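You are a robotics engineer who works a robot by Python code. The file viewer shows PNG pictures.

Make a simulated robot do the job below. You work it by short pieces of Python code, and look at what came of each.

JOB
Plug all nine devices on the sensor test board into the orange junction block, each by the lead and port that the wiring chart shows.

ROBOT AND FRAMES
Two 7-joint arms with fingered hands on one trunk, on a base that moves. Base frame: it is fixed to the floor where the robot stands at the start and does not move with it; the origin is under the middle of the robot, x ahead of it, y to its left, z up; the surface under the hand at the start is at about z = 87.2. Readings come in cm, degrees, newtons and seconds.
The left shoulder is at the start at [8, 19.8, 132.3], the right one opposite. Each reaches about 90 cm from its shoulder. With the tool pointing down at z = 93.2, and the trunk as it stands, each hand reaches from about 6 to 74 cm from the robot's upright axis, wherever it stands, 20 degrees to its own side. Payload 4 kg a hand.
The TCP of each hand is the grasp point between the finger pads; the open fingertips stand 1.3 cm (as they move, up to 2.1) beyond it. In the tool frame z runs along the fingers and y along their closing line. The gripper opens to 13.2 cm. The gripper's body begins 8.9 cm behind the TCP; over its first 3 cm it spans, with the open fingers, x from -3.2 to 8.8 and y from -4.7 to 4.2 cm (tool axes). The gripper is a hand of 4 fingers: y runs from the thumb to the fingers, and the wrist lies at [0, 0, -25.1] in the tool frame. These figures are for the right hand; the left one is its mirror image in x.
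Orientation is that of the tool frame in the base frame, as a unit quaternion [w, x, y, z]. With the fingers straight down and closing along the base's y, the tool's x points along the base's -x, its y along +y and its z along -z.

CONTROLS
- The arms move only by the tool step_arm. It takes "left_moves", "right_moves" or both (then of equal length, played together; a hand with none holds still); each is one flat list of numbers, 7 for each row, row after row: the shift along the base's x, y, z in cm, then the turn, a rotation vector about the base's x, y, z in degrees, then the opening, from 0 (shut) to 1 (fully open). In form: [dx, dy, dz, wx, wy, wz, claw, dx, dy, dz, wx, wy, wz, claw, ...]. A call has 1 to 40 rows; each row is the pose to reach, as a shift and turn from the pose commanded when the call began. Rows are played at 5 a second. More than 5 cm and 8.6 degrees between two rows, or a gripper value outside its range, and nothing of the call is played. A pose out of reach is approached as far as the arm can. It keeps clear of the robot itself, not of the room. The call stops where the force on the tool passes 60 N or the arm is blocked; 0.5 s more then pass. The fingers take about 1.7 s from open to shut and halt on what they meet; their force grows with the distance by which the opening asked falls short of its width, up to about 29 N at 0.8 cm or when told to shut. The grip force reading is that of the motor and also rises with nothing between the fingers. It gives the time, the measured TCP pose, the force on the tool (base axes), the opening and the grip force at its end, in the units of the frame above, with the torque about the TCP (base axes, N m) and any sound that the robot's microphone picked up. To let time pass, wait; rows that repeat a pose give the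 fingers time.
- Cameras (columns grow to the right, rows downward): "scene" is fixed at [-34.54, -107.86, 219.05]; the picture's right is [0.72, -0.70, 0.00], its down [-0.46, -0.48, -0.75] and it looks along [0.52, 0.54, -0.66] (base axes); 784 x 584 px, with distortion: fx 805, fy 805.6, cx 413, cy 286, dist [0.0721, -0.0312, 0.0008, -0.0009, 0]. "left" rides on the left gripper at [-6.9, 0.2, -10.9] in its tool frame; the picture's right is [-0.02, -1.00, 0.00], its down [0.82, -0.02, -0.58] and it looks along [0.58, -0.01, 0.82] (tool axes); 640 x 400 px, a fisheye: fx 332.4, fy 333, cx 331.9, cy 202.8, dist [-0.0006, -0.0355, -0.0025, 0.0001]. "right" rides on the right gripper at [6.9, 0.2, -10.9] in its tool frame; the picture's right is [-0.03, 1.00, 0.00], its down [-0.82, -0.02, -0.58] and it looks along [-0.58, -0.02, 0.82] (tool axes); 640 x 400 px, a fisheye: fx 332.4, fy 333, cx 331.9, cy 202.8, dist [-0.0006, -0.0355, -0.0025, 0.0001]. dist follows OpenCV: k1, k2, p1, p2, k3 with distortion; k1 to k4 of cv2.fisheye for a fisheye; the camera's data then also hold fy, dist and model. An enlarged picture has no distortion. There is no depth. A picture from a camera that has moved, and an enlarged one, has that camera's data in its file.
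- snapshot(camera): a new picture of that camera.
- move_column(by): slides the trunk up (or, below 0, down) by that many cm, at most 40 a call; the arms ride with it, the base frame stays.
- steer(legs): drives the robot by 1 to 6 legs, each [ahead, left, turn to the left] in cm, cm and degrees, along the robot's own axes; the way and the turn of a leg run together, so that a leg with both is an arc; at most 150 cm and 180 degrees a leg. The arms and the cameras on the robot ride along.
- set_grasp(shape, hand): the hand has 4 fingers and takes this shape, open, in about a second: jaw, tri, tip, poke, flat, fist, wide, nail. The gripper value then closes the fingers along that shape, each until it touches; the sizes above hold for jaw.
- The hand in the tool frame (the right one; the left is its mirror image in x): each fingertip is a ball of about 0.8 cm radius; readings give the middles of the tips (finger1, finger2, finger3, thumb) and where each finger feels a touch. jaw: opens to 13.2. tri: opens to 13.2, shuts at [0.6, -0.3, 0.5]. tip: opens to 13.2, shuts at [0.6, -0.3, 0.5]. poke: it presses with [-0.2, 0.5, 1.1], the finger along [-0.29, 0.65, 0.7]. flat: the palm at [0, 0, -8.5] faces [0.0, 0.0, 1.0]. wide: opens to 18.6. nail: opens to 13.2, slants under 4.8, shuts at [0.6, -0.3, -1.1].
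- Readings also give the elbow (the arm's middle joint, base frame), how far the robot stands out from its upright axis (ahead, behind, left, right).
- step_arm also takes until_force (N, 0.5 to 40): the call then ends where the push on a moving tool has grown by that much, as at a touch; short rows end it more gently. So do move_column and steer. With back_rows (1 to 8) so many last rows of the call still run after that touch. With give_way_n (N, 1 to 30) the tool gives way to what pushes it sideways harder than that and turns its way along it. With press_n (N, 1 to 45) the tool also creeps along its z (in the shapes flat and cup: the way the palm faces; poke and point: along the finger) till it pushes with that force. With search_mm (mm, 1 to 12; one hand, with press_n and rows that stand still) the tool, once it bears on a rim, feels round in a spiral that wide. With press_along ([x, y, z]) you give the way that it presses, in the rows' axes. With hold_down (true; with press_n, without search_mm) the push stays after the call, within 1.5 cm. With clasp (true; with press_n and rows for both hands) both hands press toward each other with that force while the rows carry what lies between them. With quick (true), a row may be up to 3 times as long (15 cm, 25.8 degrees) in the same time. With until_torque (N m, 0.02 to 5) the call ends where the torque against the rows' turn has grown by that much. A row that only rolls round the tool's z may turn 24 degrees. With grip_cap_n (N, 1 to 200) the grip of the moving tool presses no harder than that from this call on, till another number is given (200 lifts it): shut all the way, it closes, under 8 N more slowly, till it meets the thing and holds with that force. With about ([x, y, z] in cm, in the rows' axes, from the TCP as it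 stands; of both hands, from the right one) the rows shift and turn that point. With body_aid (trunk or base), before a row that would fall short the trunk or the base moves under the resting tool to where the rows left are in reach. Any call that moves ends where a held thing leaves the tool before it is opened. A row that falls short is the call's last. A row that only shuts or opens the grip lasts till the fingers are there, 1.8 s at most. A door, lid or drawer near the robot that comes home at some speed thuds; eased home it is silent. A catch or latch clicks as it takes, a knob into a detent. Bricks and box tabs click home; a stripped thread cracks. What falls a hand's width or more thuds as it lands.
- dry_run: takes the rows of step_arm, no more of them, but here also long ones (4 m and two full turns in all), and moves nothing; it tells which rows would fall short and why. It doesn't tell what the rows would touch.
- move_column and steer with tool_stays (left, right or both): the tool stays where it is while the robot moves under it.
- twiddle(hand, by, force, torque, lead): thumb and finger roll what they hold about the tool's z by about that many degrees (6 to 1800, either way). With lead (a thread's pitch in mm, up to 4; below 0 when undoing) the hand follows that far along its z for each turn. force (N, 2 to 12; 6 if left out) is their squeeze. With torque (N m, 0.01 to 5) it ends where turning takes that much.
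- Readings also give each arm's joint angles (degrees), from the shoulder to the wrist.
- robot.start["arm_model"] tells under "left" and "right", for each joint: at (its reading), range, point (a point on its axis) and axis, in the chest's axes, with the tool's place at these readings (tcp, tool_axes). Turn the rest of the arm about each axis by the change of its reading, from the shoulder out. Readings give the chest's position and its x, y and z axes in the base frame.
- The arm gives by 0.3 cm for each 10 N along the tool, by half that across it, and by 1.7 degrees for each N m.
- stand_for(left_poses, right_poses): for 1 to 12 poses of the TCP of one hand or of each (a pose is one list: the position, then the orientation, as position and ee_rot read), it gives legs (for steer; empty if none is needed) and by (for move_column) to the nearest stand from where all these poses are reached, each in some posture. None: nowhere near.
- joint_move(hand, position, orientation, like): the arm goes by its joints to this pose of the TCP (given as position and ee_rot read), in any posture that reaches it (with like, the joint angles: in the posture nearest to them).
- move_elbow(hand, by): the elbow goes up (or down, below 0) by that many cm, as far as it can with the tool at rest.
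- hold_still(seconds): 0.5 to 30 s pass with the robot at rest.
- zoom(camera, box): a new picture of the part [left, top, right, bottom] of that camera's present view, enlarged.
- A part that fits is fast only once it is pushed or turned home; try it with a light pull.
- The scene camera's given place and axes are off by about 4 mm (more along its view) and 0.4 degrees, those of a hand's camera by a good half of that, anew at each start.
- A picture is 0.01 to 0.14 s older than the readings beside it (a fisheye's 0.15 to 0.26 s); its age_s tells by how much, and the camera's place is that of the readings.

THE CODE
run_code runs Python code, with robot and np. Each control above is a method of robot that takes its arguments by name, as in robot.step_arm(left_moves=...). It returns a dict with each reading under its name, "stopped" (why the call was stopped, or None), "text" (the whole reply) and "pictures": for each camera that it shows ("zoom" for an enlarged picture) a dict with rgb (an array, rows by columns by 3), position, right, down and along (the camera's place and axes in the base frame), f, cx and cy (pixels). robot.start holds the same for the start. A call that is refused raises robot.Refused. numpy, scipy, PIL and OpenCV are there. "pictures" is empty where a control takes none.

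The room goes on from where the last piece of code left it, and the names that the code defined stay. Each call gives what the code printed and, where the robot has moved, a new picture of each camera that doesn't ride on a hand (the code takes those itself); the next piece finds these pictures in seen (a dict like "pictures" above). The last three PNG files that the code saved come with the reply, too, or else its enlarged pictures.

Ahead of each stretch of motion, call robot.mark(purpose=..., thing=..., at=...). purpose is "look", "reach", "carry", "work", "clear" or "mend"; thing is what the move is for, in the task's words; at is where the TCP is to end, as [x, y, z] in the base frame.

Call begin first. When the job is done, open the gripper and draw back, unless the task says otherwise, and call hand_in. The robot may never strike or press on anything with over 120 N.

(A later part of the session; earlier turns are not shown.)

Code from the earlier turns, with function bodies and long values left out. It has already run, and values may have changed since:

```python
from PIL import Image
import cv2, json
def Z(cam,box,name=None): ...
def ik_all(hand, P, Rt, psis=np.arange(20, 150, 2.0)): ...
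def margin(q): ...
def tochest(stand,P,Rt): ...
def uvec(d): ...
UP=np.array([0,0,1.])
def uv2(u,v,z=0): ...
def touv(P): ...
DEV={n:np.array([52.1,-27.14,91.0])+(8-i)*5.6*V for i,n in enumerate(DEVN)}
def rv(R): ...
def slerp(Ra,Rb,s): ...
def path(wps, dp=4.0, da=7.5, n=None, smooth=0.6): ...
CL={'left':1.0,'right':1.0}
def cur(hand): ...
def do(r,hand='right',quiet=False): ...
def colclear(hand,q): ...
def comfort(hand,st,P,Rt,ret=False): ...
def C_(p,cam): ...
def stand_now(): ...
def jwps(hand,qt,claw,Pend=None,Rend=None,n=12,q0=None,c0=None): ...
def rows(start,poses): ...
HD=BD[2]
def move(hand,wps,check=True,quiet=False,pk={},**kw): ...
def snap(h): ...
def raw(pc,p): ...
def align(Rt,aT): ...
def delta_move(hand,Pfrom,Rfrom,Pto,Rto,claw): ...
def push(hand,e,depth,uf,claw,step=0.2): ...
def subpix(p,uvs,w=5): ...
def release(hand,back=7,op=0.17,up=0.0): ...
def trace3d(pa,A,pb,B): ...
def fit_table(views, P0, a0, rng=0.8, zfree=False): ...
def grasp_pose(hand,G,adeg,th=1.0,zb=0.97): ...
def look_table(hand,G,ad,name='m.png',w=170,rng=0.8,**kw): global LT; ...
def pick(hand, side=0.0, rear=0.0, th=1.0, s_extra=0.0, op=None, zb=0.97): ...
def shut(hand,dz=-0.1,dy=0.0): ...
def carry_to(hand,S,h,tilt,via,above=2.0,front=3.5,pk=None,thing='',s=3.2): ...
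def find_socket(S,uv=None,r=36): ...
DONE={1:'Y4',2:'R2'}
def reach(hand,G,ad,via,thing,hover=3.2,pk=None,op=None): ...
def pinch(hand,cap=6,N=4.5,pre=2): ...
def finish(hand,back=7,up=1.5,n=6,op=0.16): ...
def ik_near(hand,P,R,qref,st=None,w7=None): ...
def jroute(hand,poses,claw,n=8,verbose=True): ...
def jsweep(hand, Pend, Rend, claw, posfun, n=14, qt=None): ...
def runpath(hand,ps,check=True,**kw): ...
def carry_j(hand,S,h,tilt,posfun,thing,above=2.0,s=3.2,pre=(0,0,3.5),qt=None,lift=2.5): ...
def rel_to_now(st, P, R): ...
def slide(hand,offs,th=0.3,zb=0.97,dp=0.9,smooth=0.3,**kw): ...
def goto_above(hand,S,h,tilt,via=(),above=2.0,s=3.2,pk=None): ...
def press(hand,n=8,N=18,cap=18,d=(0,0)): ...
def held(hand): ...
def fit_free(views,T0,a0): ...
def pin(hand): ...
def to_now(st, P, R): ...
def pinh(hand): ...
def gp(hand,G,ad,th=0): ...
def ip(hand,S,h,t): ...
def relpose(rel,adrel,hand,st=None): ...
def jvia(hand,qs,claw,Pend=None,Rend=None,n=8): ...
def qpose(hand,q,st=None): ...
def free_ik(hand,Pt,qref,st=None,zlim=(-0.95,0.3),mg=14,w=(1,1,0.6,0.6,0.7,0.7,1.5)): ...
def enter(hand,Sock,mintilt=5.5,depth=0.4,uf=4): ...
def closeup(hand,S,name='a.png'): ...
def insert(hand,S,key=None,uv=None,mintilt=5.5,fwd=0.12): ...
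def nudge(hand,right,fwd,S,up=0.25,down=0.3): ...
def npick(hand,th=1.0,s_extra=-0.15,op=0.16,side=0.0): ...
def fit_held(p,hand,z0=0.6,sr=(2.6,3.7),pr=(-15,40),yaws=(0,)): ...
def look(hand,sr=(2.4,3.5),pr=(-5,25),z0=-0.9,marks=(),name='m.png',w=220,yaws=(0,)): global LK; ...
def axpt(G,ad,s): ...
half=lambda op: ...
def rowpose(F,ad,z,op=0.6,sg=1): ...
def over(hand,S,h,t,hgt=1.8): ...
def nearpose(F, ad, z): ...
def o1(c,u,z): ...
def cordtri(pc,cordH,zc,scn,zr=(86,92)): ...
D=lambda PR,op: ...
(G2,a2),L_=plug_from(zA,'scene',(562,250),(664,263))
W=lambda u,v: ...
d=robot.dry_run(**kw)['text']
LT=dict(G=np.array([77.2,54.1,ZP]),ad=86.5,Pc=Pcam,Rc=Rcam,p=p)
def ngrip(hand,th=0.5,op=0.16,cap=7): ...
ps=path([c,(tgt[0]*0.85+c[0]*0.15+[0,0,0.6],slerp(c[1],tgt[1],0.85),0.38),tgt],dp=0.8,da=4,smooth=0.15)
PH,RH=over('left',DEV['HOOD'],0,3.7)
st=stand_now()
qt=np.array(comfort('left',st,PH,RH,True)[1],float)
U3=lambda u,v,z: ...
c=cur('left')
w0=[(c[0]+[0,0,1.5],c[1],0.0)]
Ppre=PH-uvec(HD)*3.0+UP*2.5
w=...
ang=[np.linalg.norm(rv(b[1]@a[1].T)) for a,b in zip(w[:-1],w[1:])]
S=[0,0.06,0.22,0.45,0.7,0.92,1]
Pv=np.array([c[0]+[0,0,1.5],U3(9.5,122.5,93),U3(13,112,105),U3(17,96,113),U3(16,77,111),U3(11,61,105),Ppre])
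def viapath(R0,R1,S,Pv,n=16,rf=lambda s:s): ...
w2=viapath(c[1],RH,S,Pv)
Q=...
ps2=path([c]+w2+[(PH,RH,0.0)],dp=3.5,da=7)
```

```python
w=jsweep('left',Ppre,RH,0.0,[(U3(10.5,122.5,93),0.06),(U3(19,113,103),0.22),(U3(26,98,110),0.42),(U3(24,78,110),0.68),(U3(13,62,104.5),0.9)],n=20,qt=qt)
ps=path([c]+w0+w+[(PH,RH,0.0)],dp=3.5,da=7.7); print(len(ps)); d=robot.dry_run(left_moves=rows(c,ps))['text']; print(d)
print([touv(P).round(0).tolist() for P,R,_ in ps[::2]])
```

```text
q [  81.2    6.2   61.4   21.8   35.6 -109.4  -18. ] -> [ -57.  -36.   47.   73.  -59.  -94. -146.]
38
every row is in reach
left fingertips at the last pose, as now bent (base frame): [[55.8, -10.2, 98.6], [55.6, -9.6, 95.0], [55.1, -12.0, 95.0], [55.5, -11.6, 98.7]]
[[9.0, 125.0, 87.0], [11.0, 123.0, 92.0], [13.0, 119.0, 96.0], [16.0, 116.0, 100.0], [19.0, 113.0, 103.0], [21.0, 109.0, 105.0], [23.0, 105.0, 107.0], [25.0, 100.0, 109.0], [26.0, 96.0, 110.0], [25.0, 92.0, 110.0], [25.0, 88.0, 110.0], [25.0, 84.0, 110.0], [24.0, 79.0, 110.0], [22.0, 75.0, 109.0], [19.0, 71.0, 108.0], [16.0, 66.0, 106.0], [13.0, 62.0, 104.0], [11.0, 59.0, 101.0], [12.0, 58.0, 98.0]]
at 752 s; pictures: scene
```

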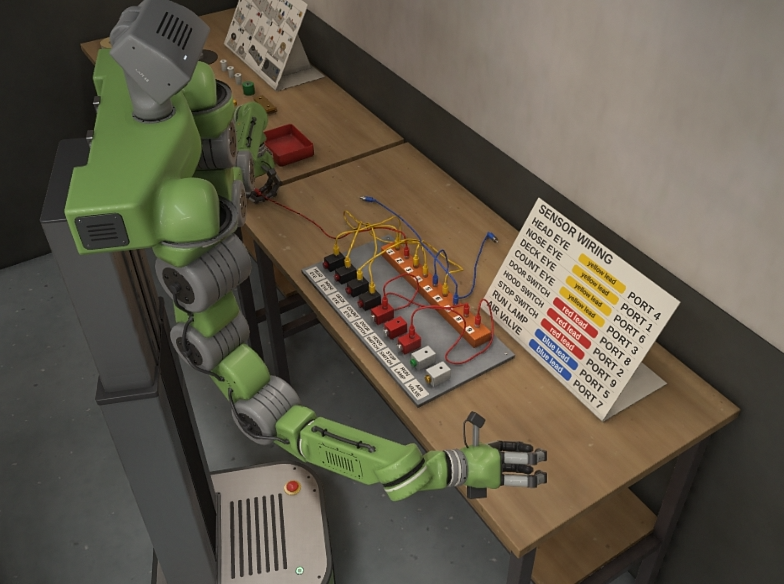

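```python
Ppre=PH-uvec(HD)*3.5+UP*4.0
w=jsweep('left',Ppre,RH,0.0,[(U3(10.5,122.5,93),0.06),(U3(19,113,103),0.22),(U3(26,98,110),0.42),(U3(24,77,110),0.68),(U3(12.5,59.5,106.5),0.9)],n=20,qt=qt)
ps=path([c]+w0+w+[(PH,RH,0.0)],dp=3.5,da=7.7); d=robot.dry_run(left_moves=rows(c,ps))['text']; print(len(ps),d)
k=30; print(touv(ps[k-1][0]))
if 'every row' in d:
    robot.mark(purpose="carry",thing="port 2 red lead's plug to the HOOD SWITCH",at=PH.round(1).tolist())
    do(robot.step_arm(left_moves=[0,0,0,0,0,0,0.0]*2,grip_cap_n=12),'left',quiet=True)
    r=runpath('left',ps[:k]); zA=Z('scene',[290,170,490,320],'b.png'); p=snap('left'); Image.fromarray(cv2.resize(p['rgb'],(1280,800),interpolation=cv2.INTER_CUBIC)).save('a.png')
```

```text
q [  81.2    6.2   61.4   21.8   35.6 -109.4  -18. ] -> [ -57.  -36.   47.   73.  -59.  -94. -146.]
39 every row is in reach
left fingertips at the last pose, as now bent (base frame): [[55.8, -10.2, 98.6], [55.6, -9.6, 95.0], [55.1, -12.0, 95.0], [55.5, -11.6, 98.7]]
[ 17.96  67.81 108.16]
t 759.2 stopped None | P [63.75, -2.1, 108.12] F [0.6, -0.6, -0.4] T [0.0, -0.04, -0.01] gap 0.45 gf 12.6
  q [-39.4, -40.6, 76.3, 74.5, -27.7, -124.5, -125.9] elbow [32.75, 18.11, 109.62] base [14.87, 8.26, -33.4] chest [14.92, 7.89, 134.26]
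   left_fingertips: [[-1.79, 0.54, -1.2], [1.76, 1.22, -1.25], [1.72, -1.27, -1.25], [-1.85, -0.79, -1.12]]
   left_touch: [-, [1.9, 0.63, -1.21], [1.77, -0.69, -1.25], -]
   left joints allow a turn about the tool's z of: [50.0, -300.0]
at 759 s; pictures: scene, b.png, a.png
```

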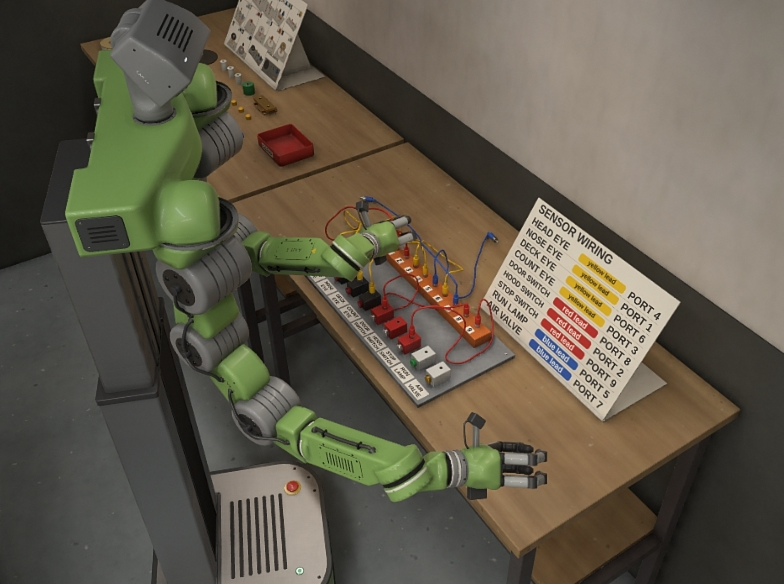

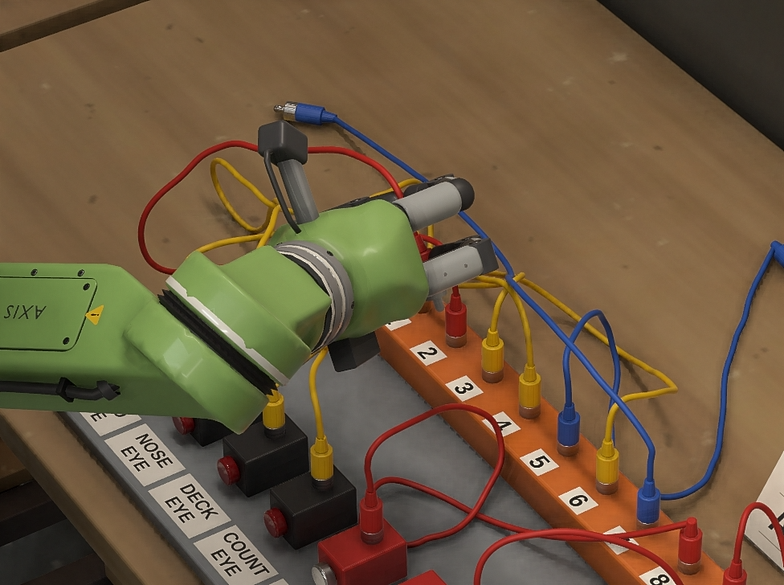

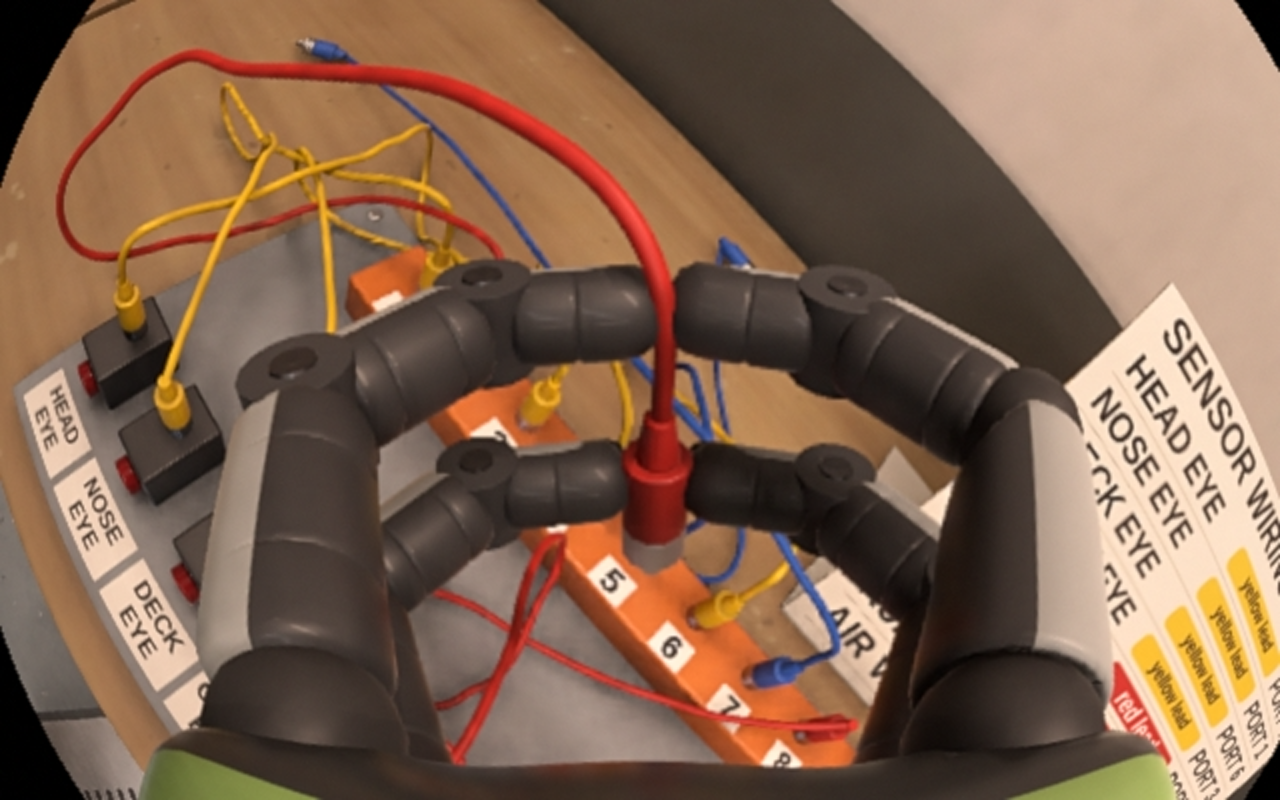

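```python
r=runpath('left',path([cur('left')]+ps[k:],dp=2.5,da=6,smooth=0.2))
look('left',sr=(2.5,3.6),pr=(-9,14),z0=-1.0,marks=[DEV['HOOD']]); zA=Z('scene',[300,190,480,350],'b.png')
```

```text
t 762.1 stopped None | P [56.7, -10.67, 96.88] F [1.2, 0.9, -2.1] T [-0.04, -0.02, -0.02] gap 0.45 gf 11.5
  q [-57.4, -45.2, 63.4, 61.4, -59.5, -95.6, -140.8] elbow [32.66, 23.39, 107.34] base [14.87, 8.26, -33.4] chest [14.9, 7.92, 134.26]
   left_fingertips: [[-1.79, 0.54, -1.2], [1.76, 1.22, -1.25], [1.72, -1.27, -1.25], [-1.85, -0.79, -1.12]]
   left_touch: [-, [1.85, 0.63, -1.25], [1.71, -0.72, -1.18], -]
   left joints allow a turn about the tool's z of: [40.0, -320.0]
held s,pitch,y,yaw,z [ 3.17  4.78 -0.07  1.13 -0.97] score 2.97 | tip [ 55.78 -10.58  91.96] axis [ 0.02  0.01 -1.  ]
at 762 s; pictures: scene, m.png, b.png
```

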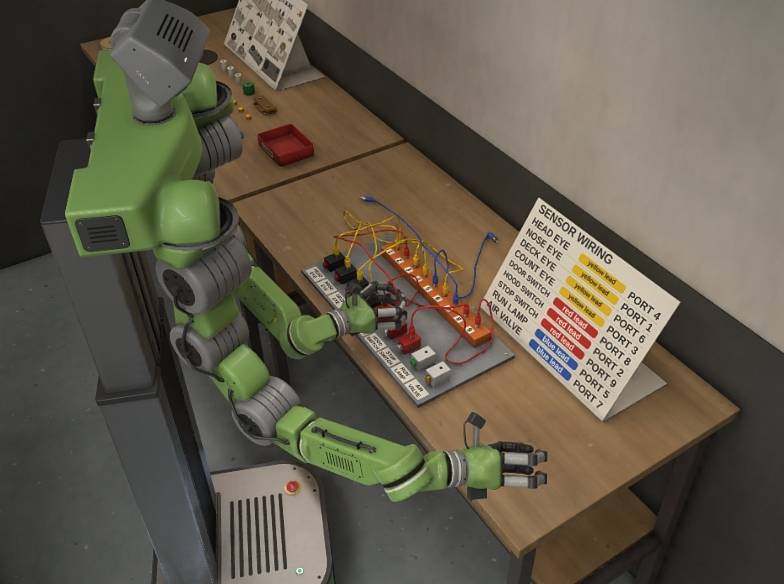

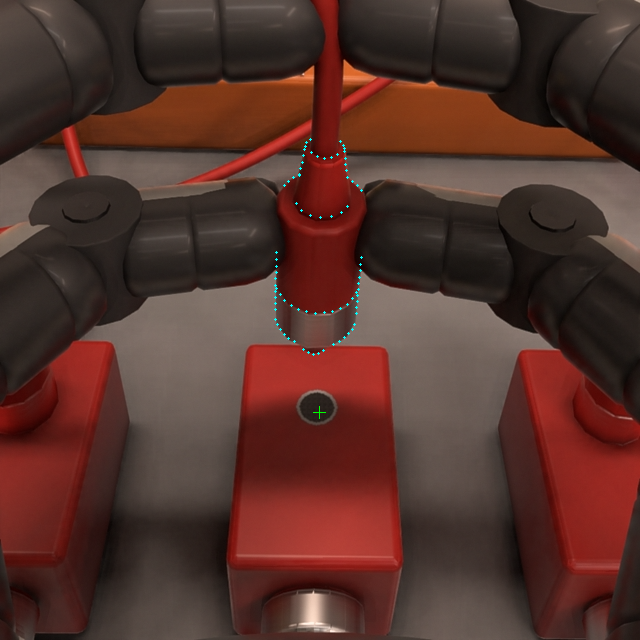

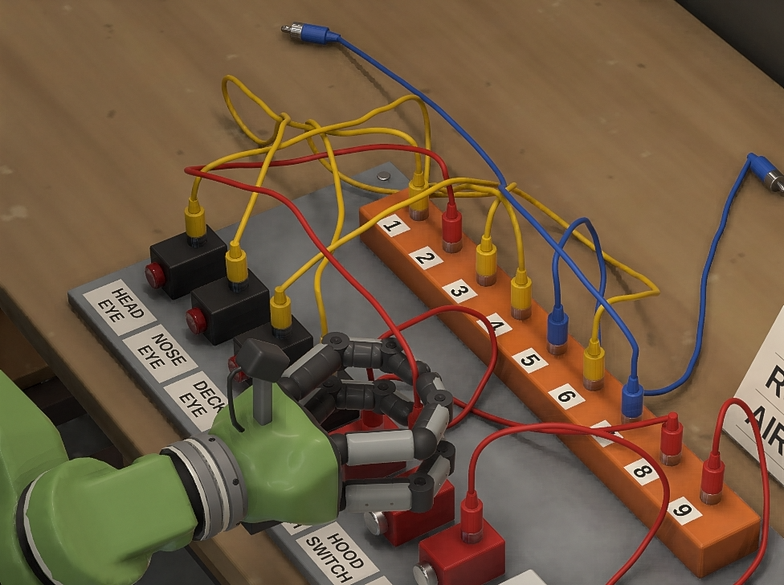

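```python
Sock=insert('left',DEV['HOOD'],uv=(317,407),mintilt=0)
```

```text
socket px [317. 407.] at [ 55.68 -10.68  90.22] off model [0.11 0.02 0.  ]
tilt 4.8 height 1.74 lateral [-0.09 -0.09]
t 764.2 stopped stopped in row 7 (left hand): the held thing left the tool; the commanded pose is now the measured one | P [56.68, -10.7, 94.93] F [-0.4, -1.2, -0.3] T [-0.04, -0.02, -0.01] gap 0.03 gf 29.2
  q [-57.3, -43.6, 61.6, 59.6, -58.9, -95.0, -138.5] elbow [32.58, 23.2, 107.18] base [14.87, 8.26, -33.4] chest [14.91, 7.89, 134.26]
   left_fingertips: [[-1.79, 0.18, -1.14], [1.83, 1.08, -1.28], [1.8, -1.22, -1.26], [-1.82, -0.42, -1.13]]
   left_touch: [-, [1.79, 0.6, -1.27], [1.88, -0.77, -1.19], -]
   left joints allow a turn about the tool's z of: [40.0, -320.0]
   stopped in row 7 (left hand): the held thing left the tool; the commanded pose is now the measured one
held s,pitch,y,yaw,z [ 3.22  6.47 -0.09 -0.28 -0.97] score 2.91 | tip [ 55.68 -10.78  90.13] axis [ 0.02 -0.03 -1.  ]
at 764 s; pictures: scene, m1.png, a.png
```

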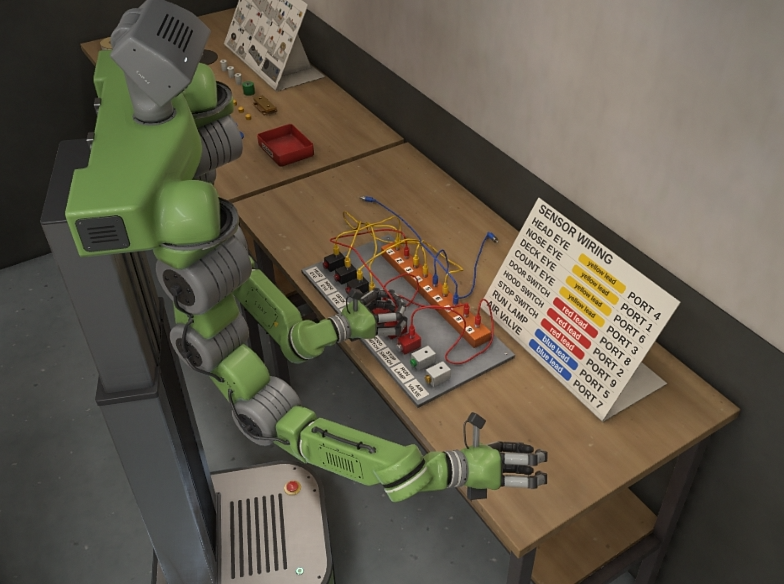

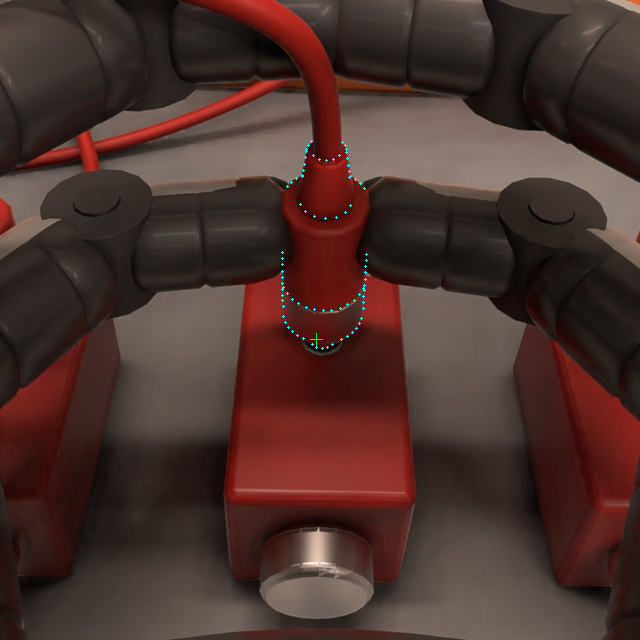

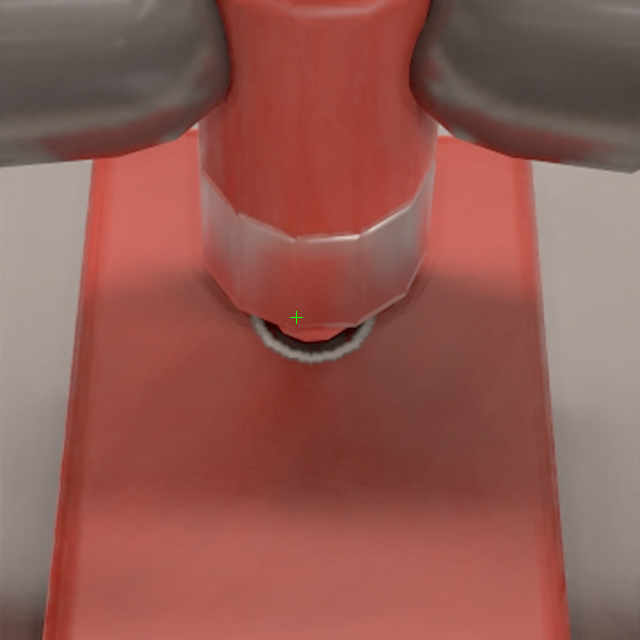

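```python
r=press('left',n=7,cap=200,d=(-0.03,0.02))
closeup('left',Sock); p=snap('left'); Image.fromarray(cv2.resize(p['rgb'],(1280,800),interpolation=cv2.INTER_CUBIC)).save('b.png')
```

```text
t 765.8 stopped None | P [56.59, -10.81, 94.03] F [1.3, 0.4, 14.0] T [0.01, 0.14, -0.02] gap 0.03 gf 28.9
  q [-57.5, -41.9, 60.0, 57.9, -59.3, -95.2, -136.6] elbow [32.4, 22.56, 106.82] base [14.88, 8.26, -33.4] chest [14.92, 7.91, 134.09]
   left_fingertips: [[-1.79, 0.18, -1.14], [1.84, 1.12, -1.23], [1.8, -1.22, -1.26], [-1.82, -0.42, -1.13]]
   left_touch: [-, [1.8, 0.65, -1.16], [1.77, -0.68, -1.23], -]
   left joints allow a turn about the tool's z of: [40.0, -320.0]
   heard: snap
went 0.9
at 766 s; pictures: scene, a.png, b.png
```

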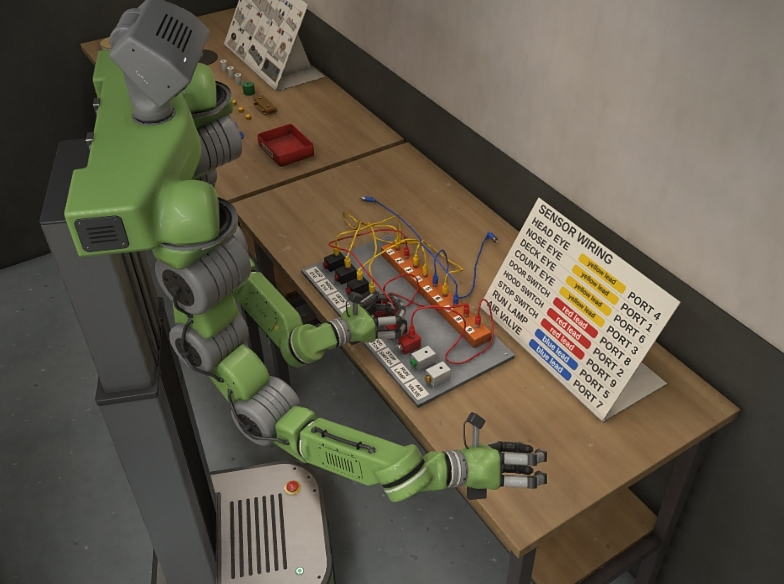

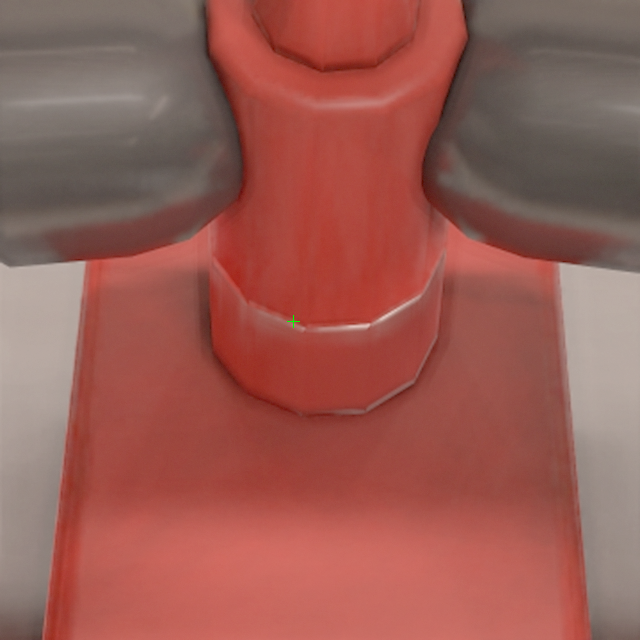

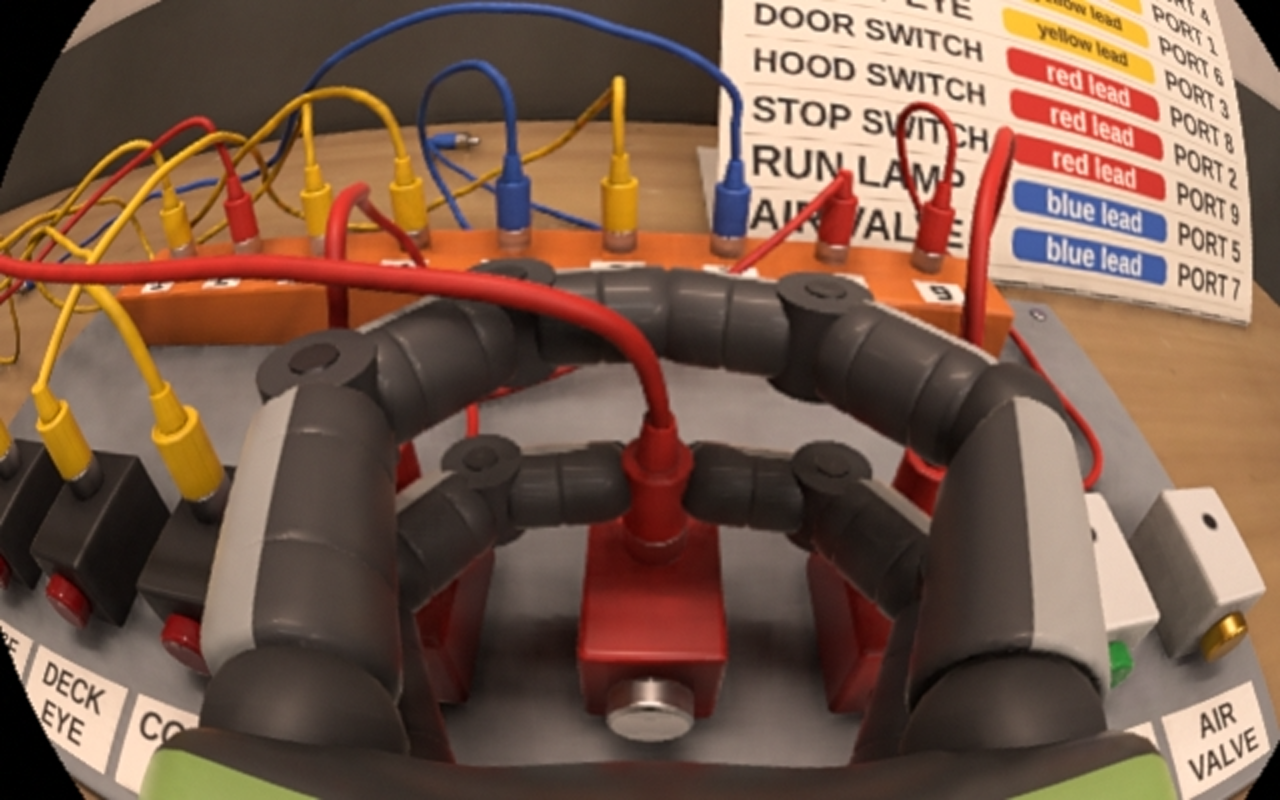

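```python
DONE['HOOD']='R2'
release('left',back=6,op=0.13,up=0.3)
p=snap('left'); Image.fromarray(cv2.resize(p['rgb'],(1280,800),interpolation=cv2.INTER_CUBIC)).save('a.png'); zA=Z('scene',[400,215,520,305],'b.png')
```

```text
t 767.9 stopped None | P [50.76, -9.65, 94.18] F [-0.2, -0.1, -0.7] T [0.0, -0.01, -0.01] gap 1.81 gf 0.2
  q [-70.7, -43.0, 59.6, 59.9, -47.7, -112.7, -128.4] elbow [33.09, 23.25, 107.15] base [14.87, 8.26, -33.4] chest [14.91, 7.73, 134.26]
   left_fingertips: [[-1.81, 1.7, -1.14], [1.78, 1.68, -1.0], [1.82, -1.75, -1.08], [-1.77, -1.7, -1.01]]
   left joints allow a turn about the tool's z of: [50.0, -310.0]
at 768 s; pictures: scene, a.png, b.png
```

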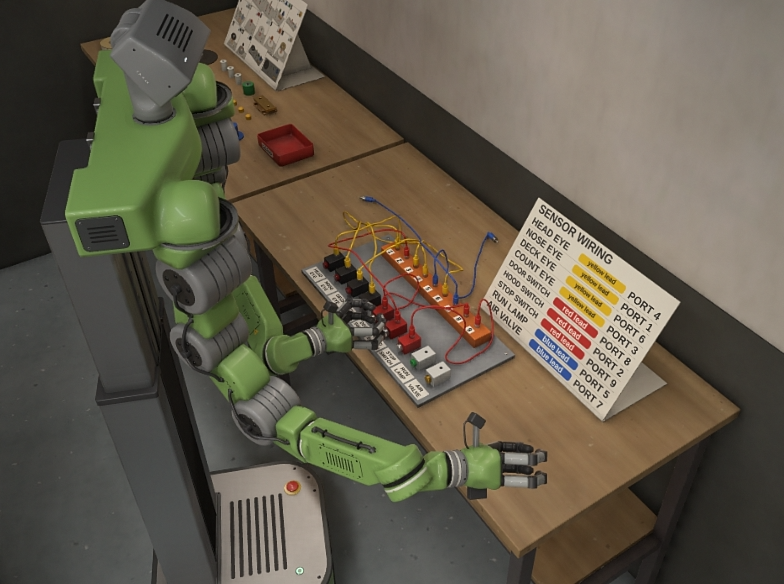

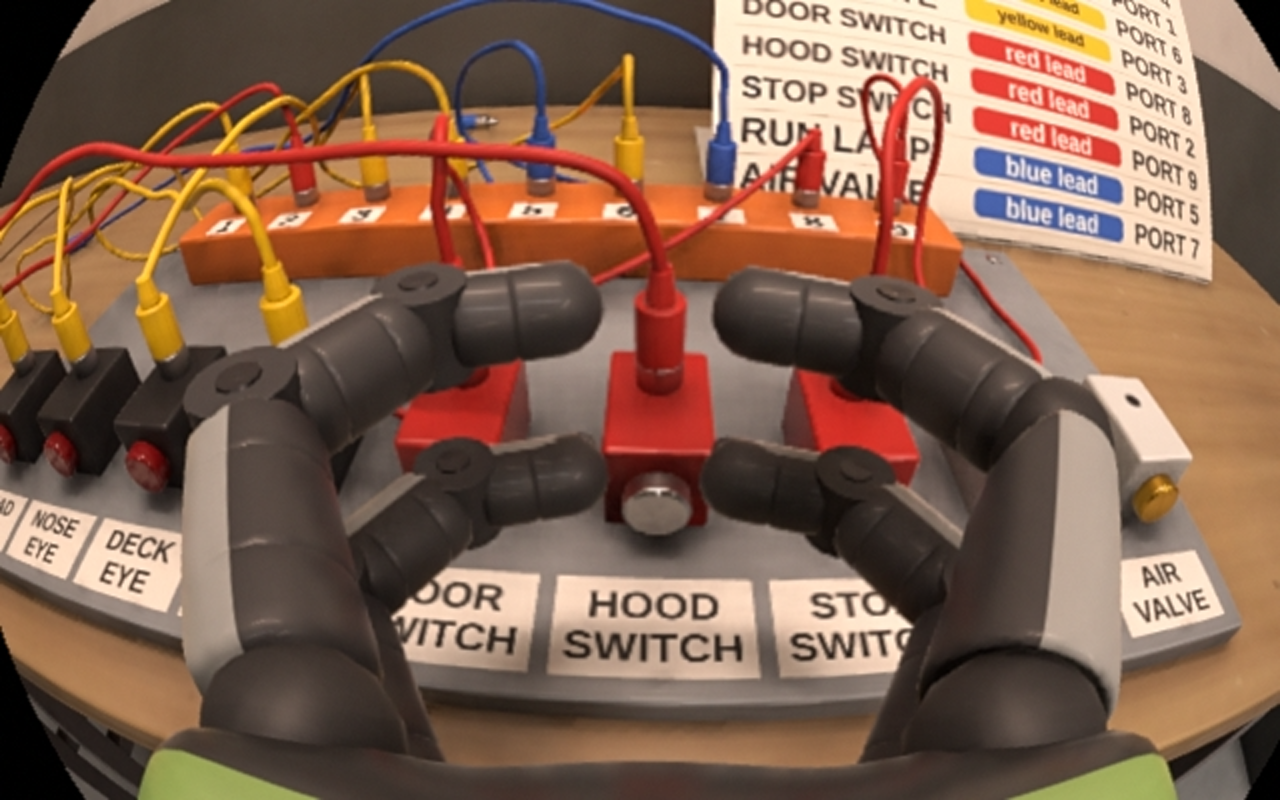

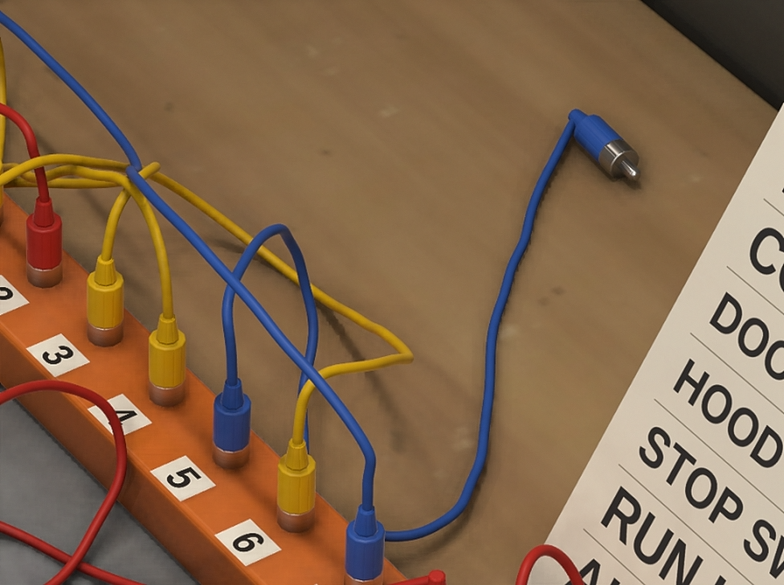

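```python
zA=Z('scene',[350,180,410,225],'a.png'); zB=Z('scene',[350,180,470,270],'b.png')
Ph,Rh=grasp_pose('left',G2,a2-8,0,1.3); Ph=Ph+[0,0,4.5]; st=stand_now(); qt=comfort('left',st,Ph,Rh,True); print(qt)
w=jsweep('left',Ph,Rh,0.2,[(U3(5.5,59,102),0.1),(U3(12,68,108),0.3),(U3(24,84,109),0.55),(U3(33,100,103),0.82)],n=20,qt=np.array(qt[1],float))
c=cur('left'); ps=path([c]+w,dp=4,da=8); print(len(ps))
print(robot.dry_run(left_moves=rows(c,ps[:34]))['text'])
print([(touv(P).round(0).tolist(),R[:,2].round(1).tolist()) for P,R,_ in ps[::3]])
```

```text
(39, [44, 36, 18, 46, 44, -125, 58])
q [ -70.7  -43.    59.6   59.9  -47.7 -112.7 -128.4] -> [  44.   36.   18.   46.   44. -125.   58.]
39
every row is in reach
left fingertips at the last pose, as now bent (base frame): [[87.2, 26.6, 99.3], [87.6, 30.1, 99.7], [84.2, 30.5, 100.0], [83.8, 27.0, 99.3]]
[([6.0, 58.0, 95.0], [1.0, -0.1, -0.1]), ([6.0, 59.0, 102.0], [1.0, 0.1, -0.2]), ([8.0, 63.0, 105.0], [0.9, 0.2, -0.3]), ([11.0, 66.0, 107.0], [0.8, 0.4, -0.5]), ([14.0, 71.0, 108.0], [0.7, 0.5, -0.6]), ([18.0, 76.0, 108.0], [0.5, 0.5, -0.6]), ([22.0, 81.0, 109.0], [0.4, 0.6, -0.7]), ([25.0, 86.0, 108.0], [0.3, 0.5, -0.8]), ([27.0, 90.0, 107.0], [0.1, 0.5, -0.9]), ([30.0, 95.0, 105.0], [0.1, 0.4, -0.9]), ([32.0, 99.0, 103.0], [-0.0, 0.3, -1.0]), ([34.0, 102.0, 99.0], [-0.0, 0.2, -1.0]), ([35.0, 104.0, 93.0], [-0.0, 0.1, -1.0])]
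at 768 s; pictures: scene, a.png, b.png
```

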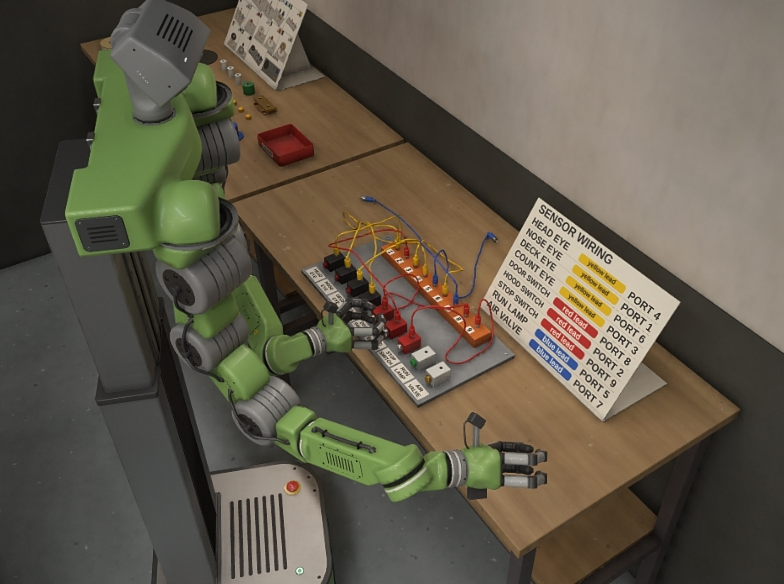

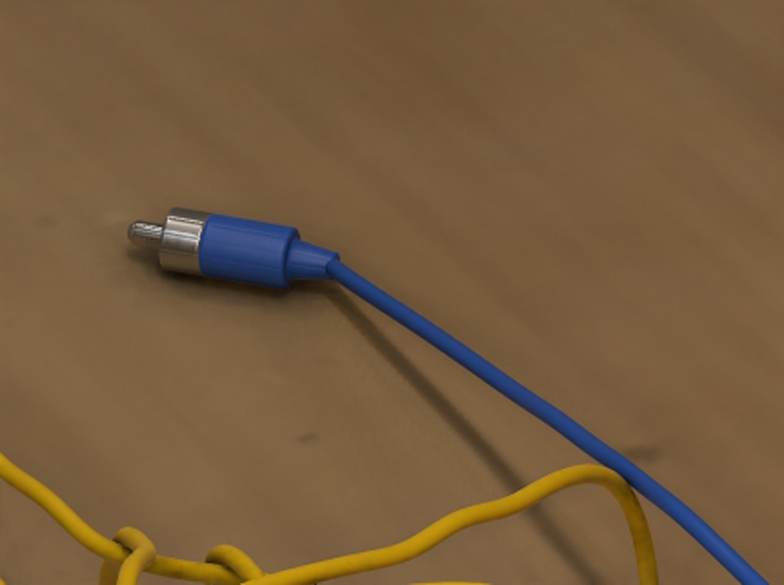

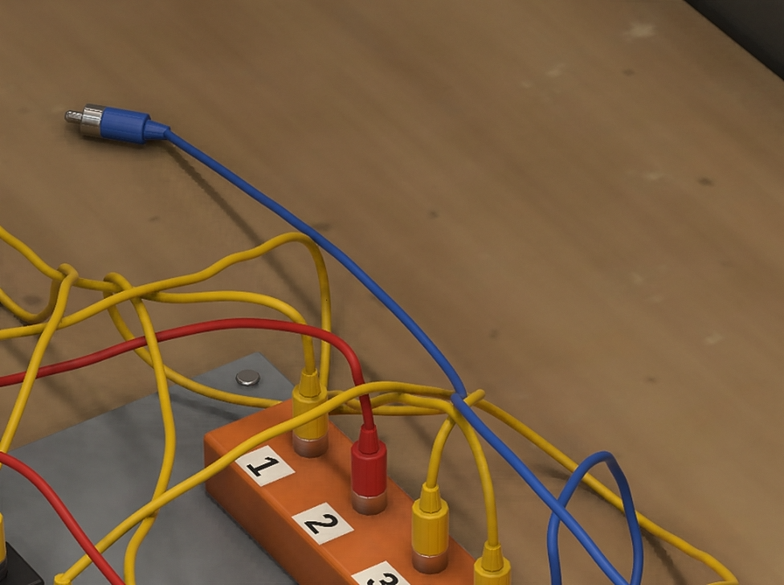

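```python
def runsplit(hand,ps,k=2,**kw):
    m=int(np.ceil(len(ps)/k)); c=cur(hand)
    for i in range(k):
        seg=ps[i*m:(i+1)*m]; rw={hand+'_moves':rows(c,seg)}
        d=robot.dry_run(**rw)
        if 'every row is in reach' not in d['text']: print(d['text']); return None
        r=robot.step_arm(**rw,**kw); CL[hand]=seg[-1][2]; do(r,hand,quiet=i<k-1 and r['stopped'] is None); c=seg[-1]
        if r['stopped']: return r
    return r
robot.mark(purpose="reach",thing="port 7 blue lead's free plug for the AIR VALVE",at=Ph.round(1).tolist())
r=runsplit('left',ps)
look_table('left',G2,a2,name='a.png',w=200,rng=0.8); zA=Z('scene',[340,165,420,225],'b.png')
```

```text
t 777.4 stopped None | P [87.5, 31.24, 90.69] F [-1.5, 0.4, 0.0] T [-0.03, -0.02, 0.0] gap 2.42 gf 0.0
  q [45.1, 30.4, 48.2, 10.8, 35.0, -108.6, 49.0] elbow [57.74, 24.93, 120.04] base [14.87, 8.26, -33.4] chest [15.09, 7.95, 134.26]
   left_fingertips: [[-1.83, 2.08, -1.0], [1.79, 2.03, -0.97], [1.77, -2.11, -1.13], [-1.81, -2.07, -1.05]]
   left joints allow a turn about the tool's z of: [230.0, -120.0]
plug [86.46 33.04 86.71] head 119.4 pitch 0.5 score 2.44 shift [-0.23  0.27  0.01]
at 777 s; pictures: scene, a.png, b.png
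```

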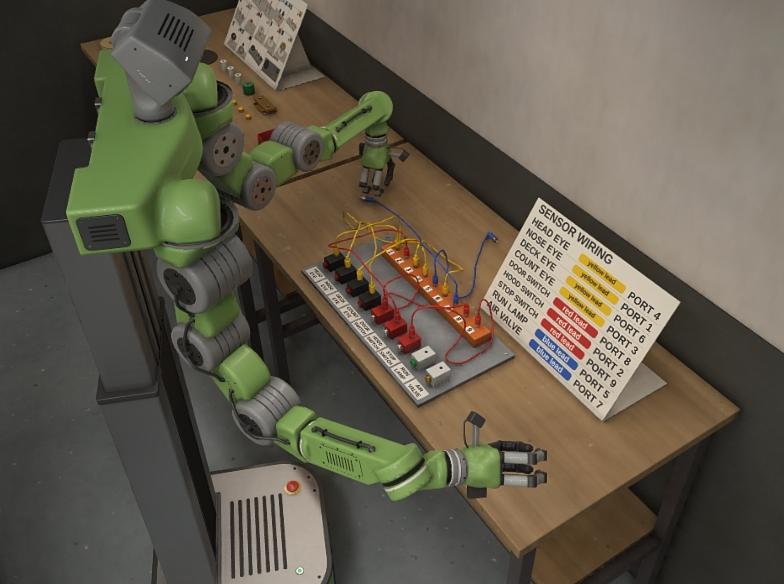

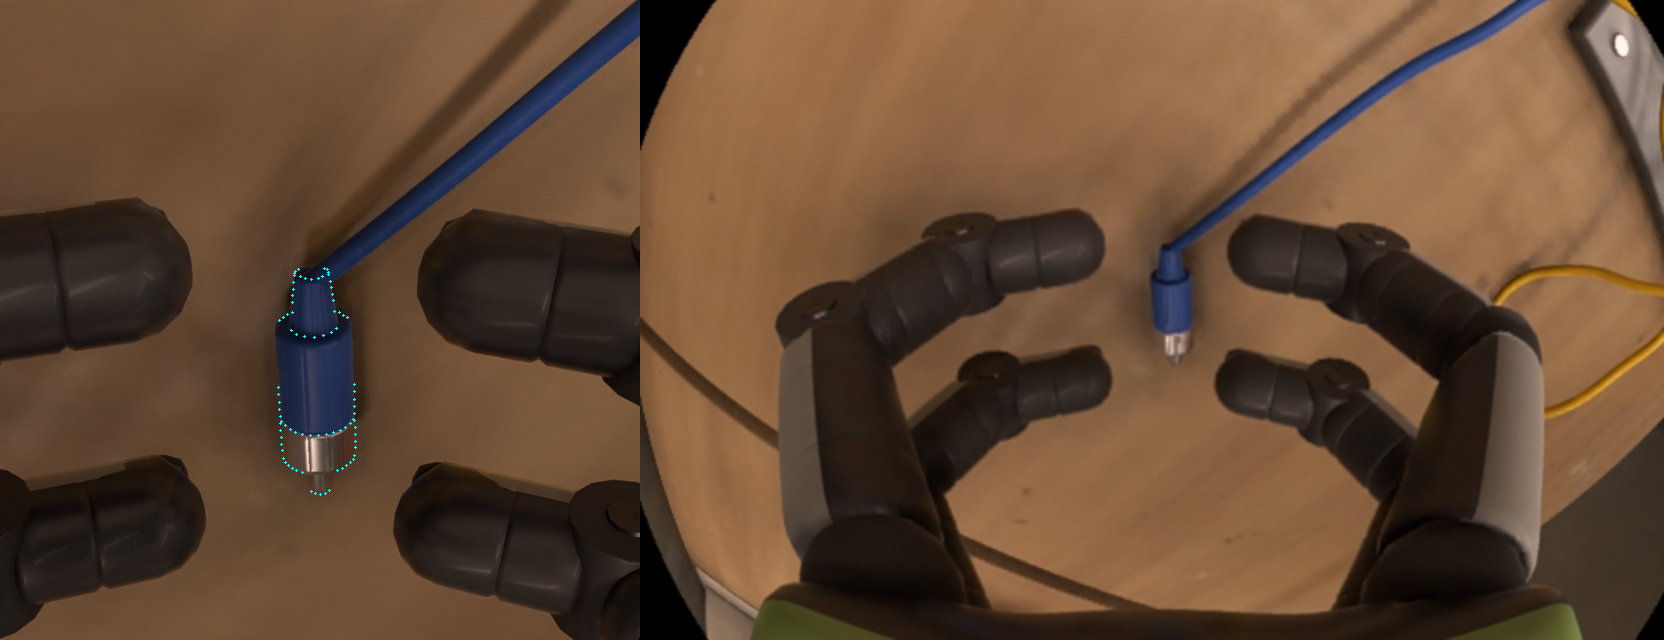

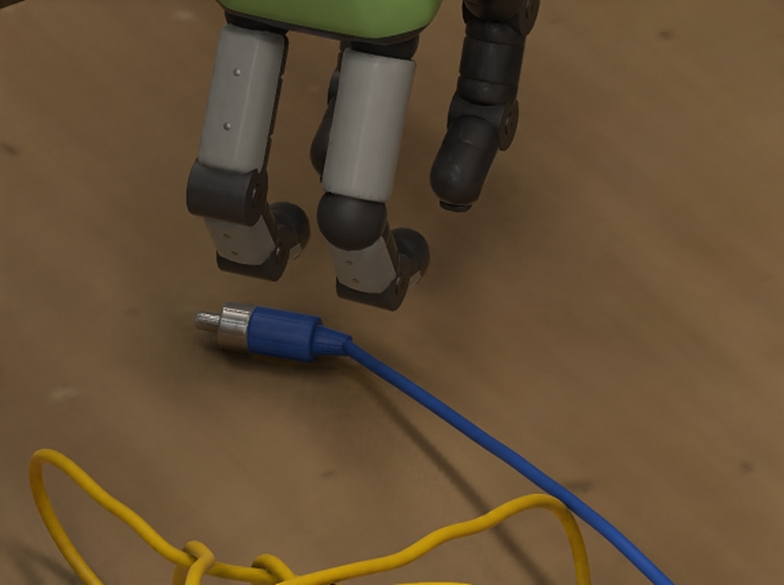

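```python
pc=C_(LT['p'],'left'); zc=C_(zA,'scene')
cordH=(np.array([(1172,247),(1200,229),(1240,199),(1290,160),(1340,121),(1400,78),(1470,38),(1530,3)],float)-[640,0])/1.6
scn=[(340,343),(352,349),(390,375),(440,408),(500,450),(560,492),(610,528),(665,580)]
C3=cordtri(pc,cordH,zc,scn,zr=(86,95))
G,ad=LT['G'],LT['ad']; B=G-uvec(ad)*1.54
print([(round((x-B)@uvec(ad),2),round((x-B)@uvec(ad+90),2),round(x[2],2)) for x in C3])
```

```text
[87.17 31.66 86.7 ] 0.1
[86.8  30.56 87.1 ] 0.7
[86.36 29.05 87.5 ] 0.0
[85.89 27.27 87.95] 0.6
[85.47 25.6  88.4 ] 0.7
[84.94 23.75 88.9 ] 0.9
[84.23 21.75 89.55] 0.4
[83.62 19.84 90.15] 0.2
[(np.float64(-0.02), np.float64(0.05), np.float64(86.7)), (np.float64(-0.79), np.float64(0.91), np.float64(87.1)), (np.float64(-1.89), np.float64(2.04), np.float64(87.5)), (np.float64(-3.2), np.float64(3.33), np.float64(87.95)), (np.float64(-4.45), np.float64(4.51), np.float64(88.4)), (np.float64(-5.81), np.float64(5.88), np.float64(88.9)), (np.float64(-7.2), np.float64(7.48), np.float64(89.55)), (np.float64(-8.57), np.float64(8.95), np.float64(90.15))]
at 777 s; pictures: none, as the robot has not moved
```

```python
LT['ad']=LT['ad']+3
robot.mark(purpose="reach",thing="port 7 blue lead's free plug for the AIR VALVE",at=grasp_pose('left',LT['G'],LT['ad'],-2,1.2)[0].round(1).tolist())
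Pg,Rg=grasp_pose('left',LT['G']+uvec(LT['ad'])*0.1,LT['ad'],-2,1.3)
D=lambda P: delta_move('left',LT['Pc'],LT['Rc'],P,Rg,0.16)
r=move('left',[D(Pg+[0,0,2.2]),D(Pg)],pk=dict(dp=0.9,da=4,smooth=0.25))
G,ad=LT['G'],LT['ad']-3
look_table('left',G,ad,name='a.png',w=200,rng=0.6);
```

```text
t 779.3 stopped None | P [87.27, 31.54, 86.28] F [-0.6, 0.2, -0.1] T [0.02, 0.05, 0.0] gap 2.07 gf 0.1
  q [46.3, 29.8, 42.8, 11.8, 33.0, -100.5, 50.0] elbow [57.29, 25.83, 118.21] base [14.87, 8.26, -33.4] chest [15.1, 7.96, 134.26]
   left_fingertips: [[-1.78, 1.76, -1.11], [1.83, 1.77, -0.98], [1.82, -1.85, -1.07], [-1.75, -1.77, -1.11]]
   left joints allow a turn about the tool's z of: [230.0, -120.0]
plug [86.42 33.15 86.7 ] head 118.9 pitch 0.3 score 2.33 shift [-0.03  0.11 -0.02]
at 779 s; pictures: scene, a.png
```

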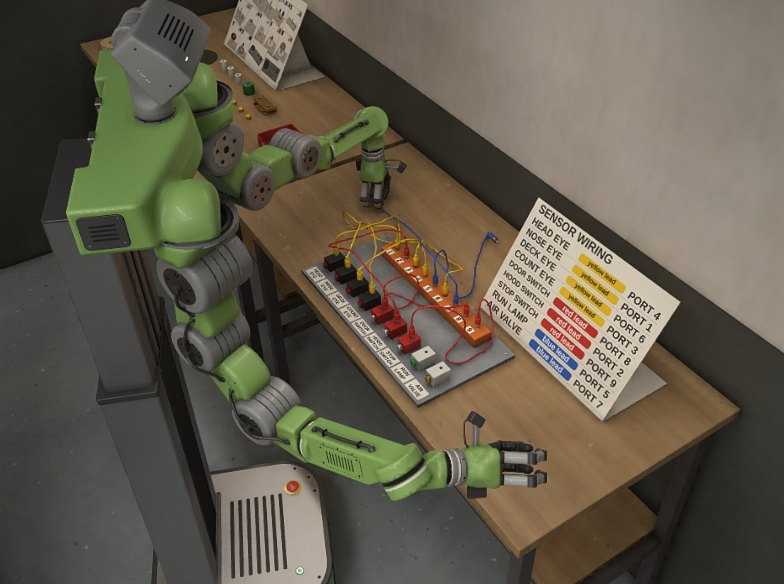

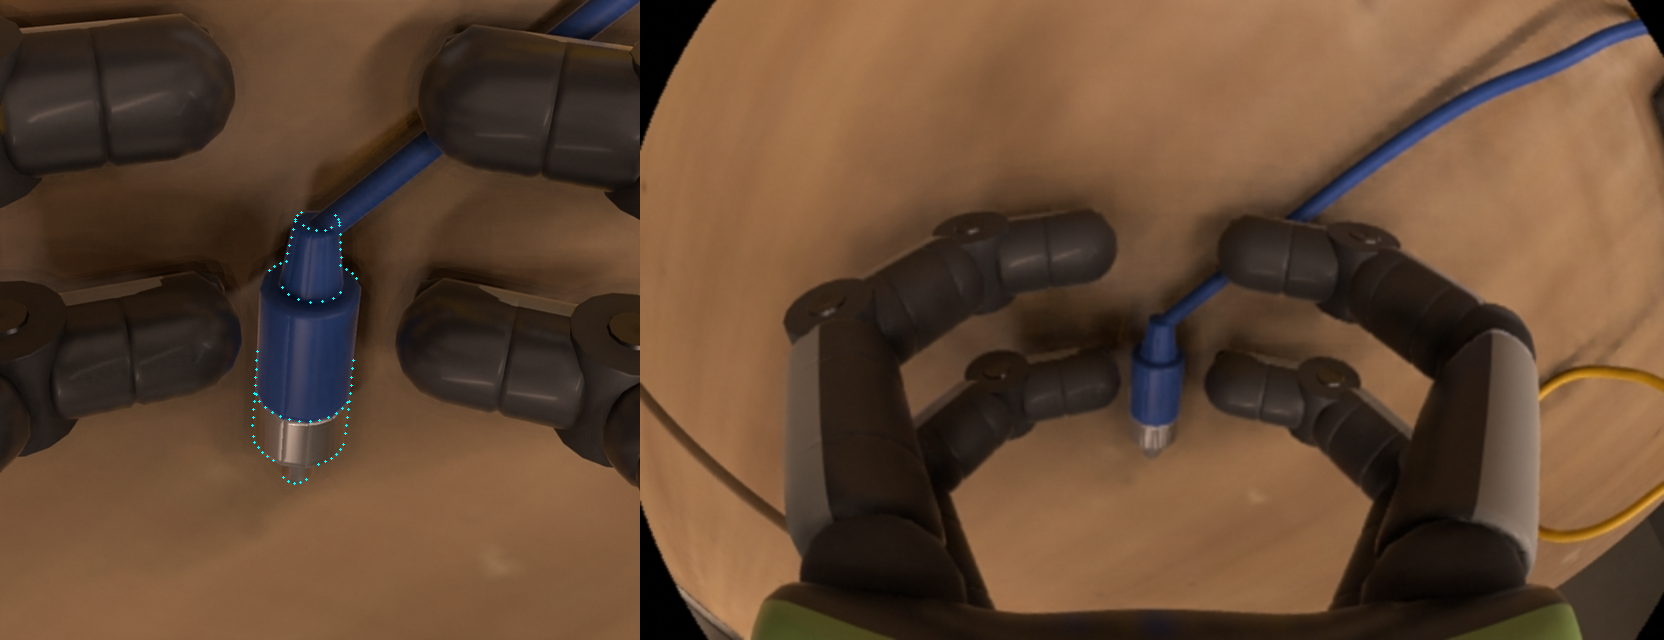

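```python
LT['ad']=LT['ad']+1.5
npick('left',th=-2.0,s_extra=-0.15);
```

```text
t 782.3 stopped None | P [87.2, 31.75, 85.79] F [-0.2, -0.9, 4.5] T [-0.02, 0.05, 0.0] gap 0.34 gf 6.6
  q [46.5, 30.4, 41.5, 11.9, 32.7, -99.9, 48.1] elbow [57.39, 25.99, 117.84] base [14.88, 8.26, -33.4] chest [15.07, 7.95, 134.26]
   left_fingertips: [[-1.81, 0.29, -1.19], [1.78, 1.36, -1.09], [1.85, -1.22, -1.14], [-1.75, -0.89, -1.03]]
   left_touch: [-, [1.61, 0.78, -1.1], [1.97, -0.77, -1.02], -]
   left joints allow a turn about the tool's z of: [220.0, -120.0]
held s,pitch,y,yaw,z [ 4.42 28.15 -0.12 -3.03 -0.94] score 2.07 | tip [84.17 36.3  84.57] axis [-0.48  0.72 -0.5 ]
at 782 s; pictures: scene, m.png
```

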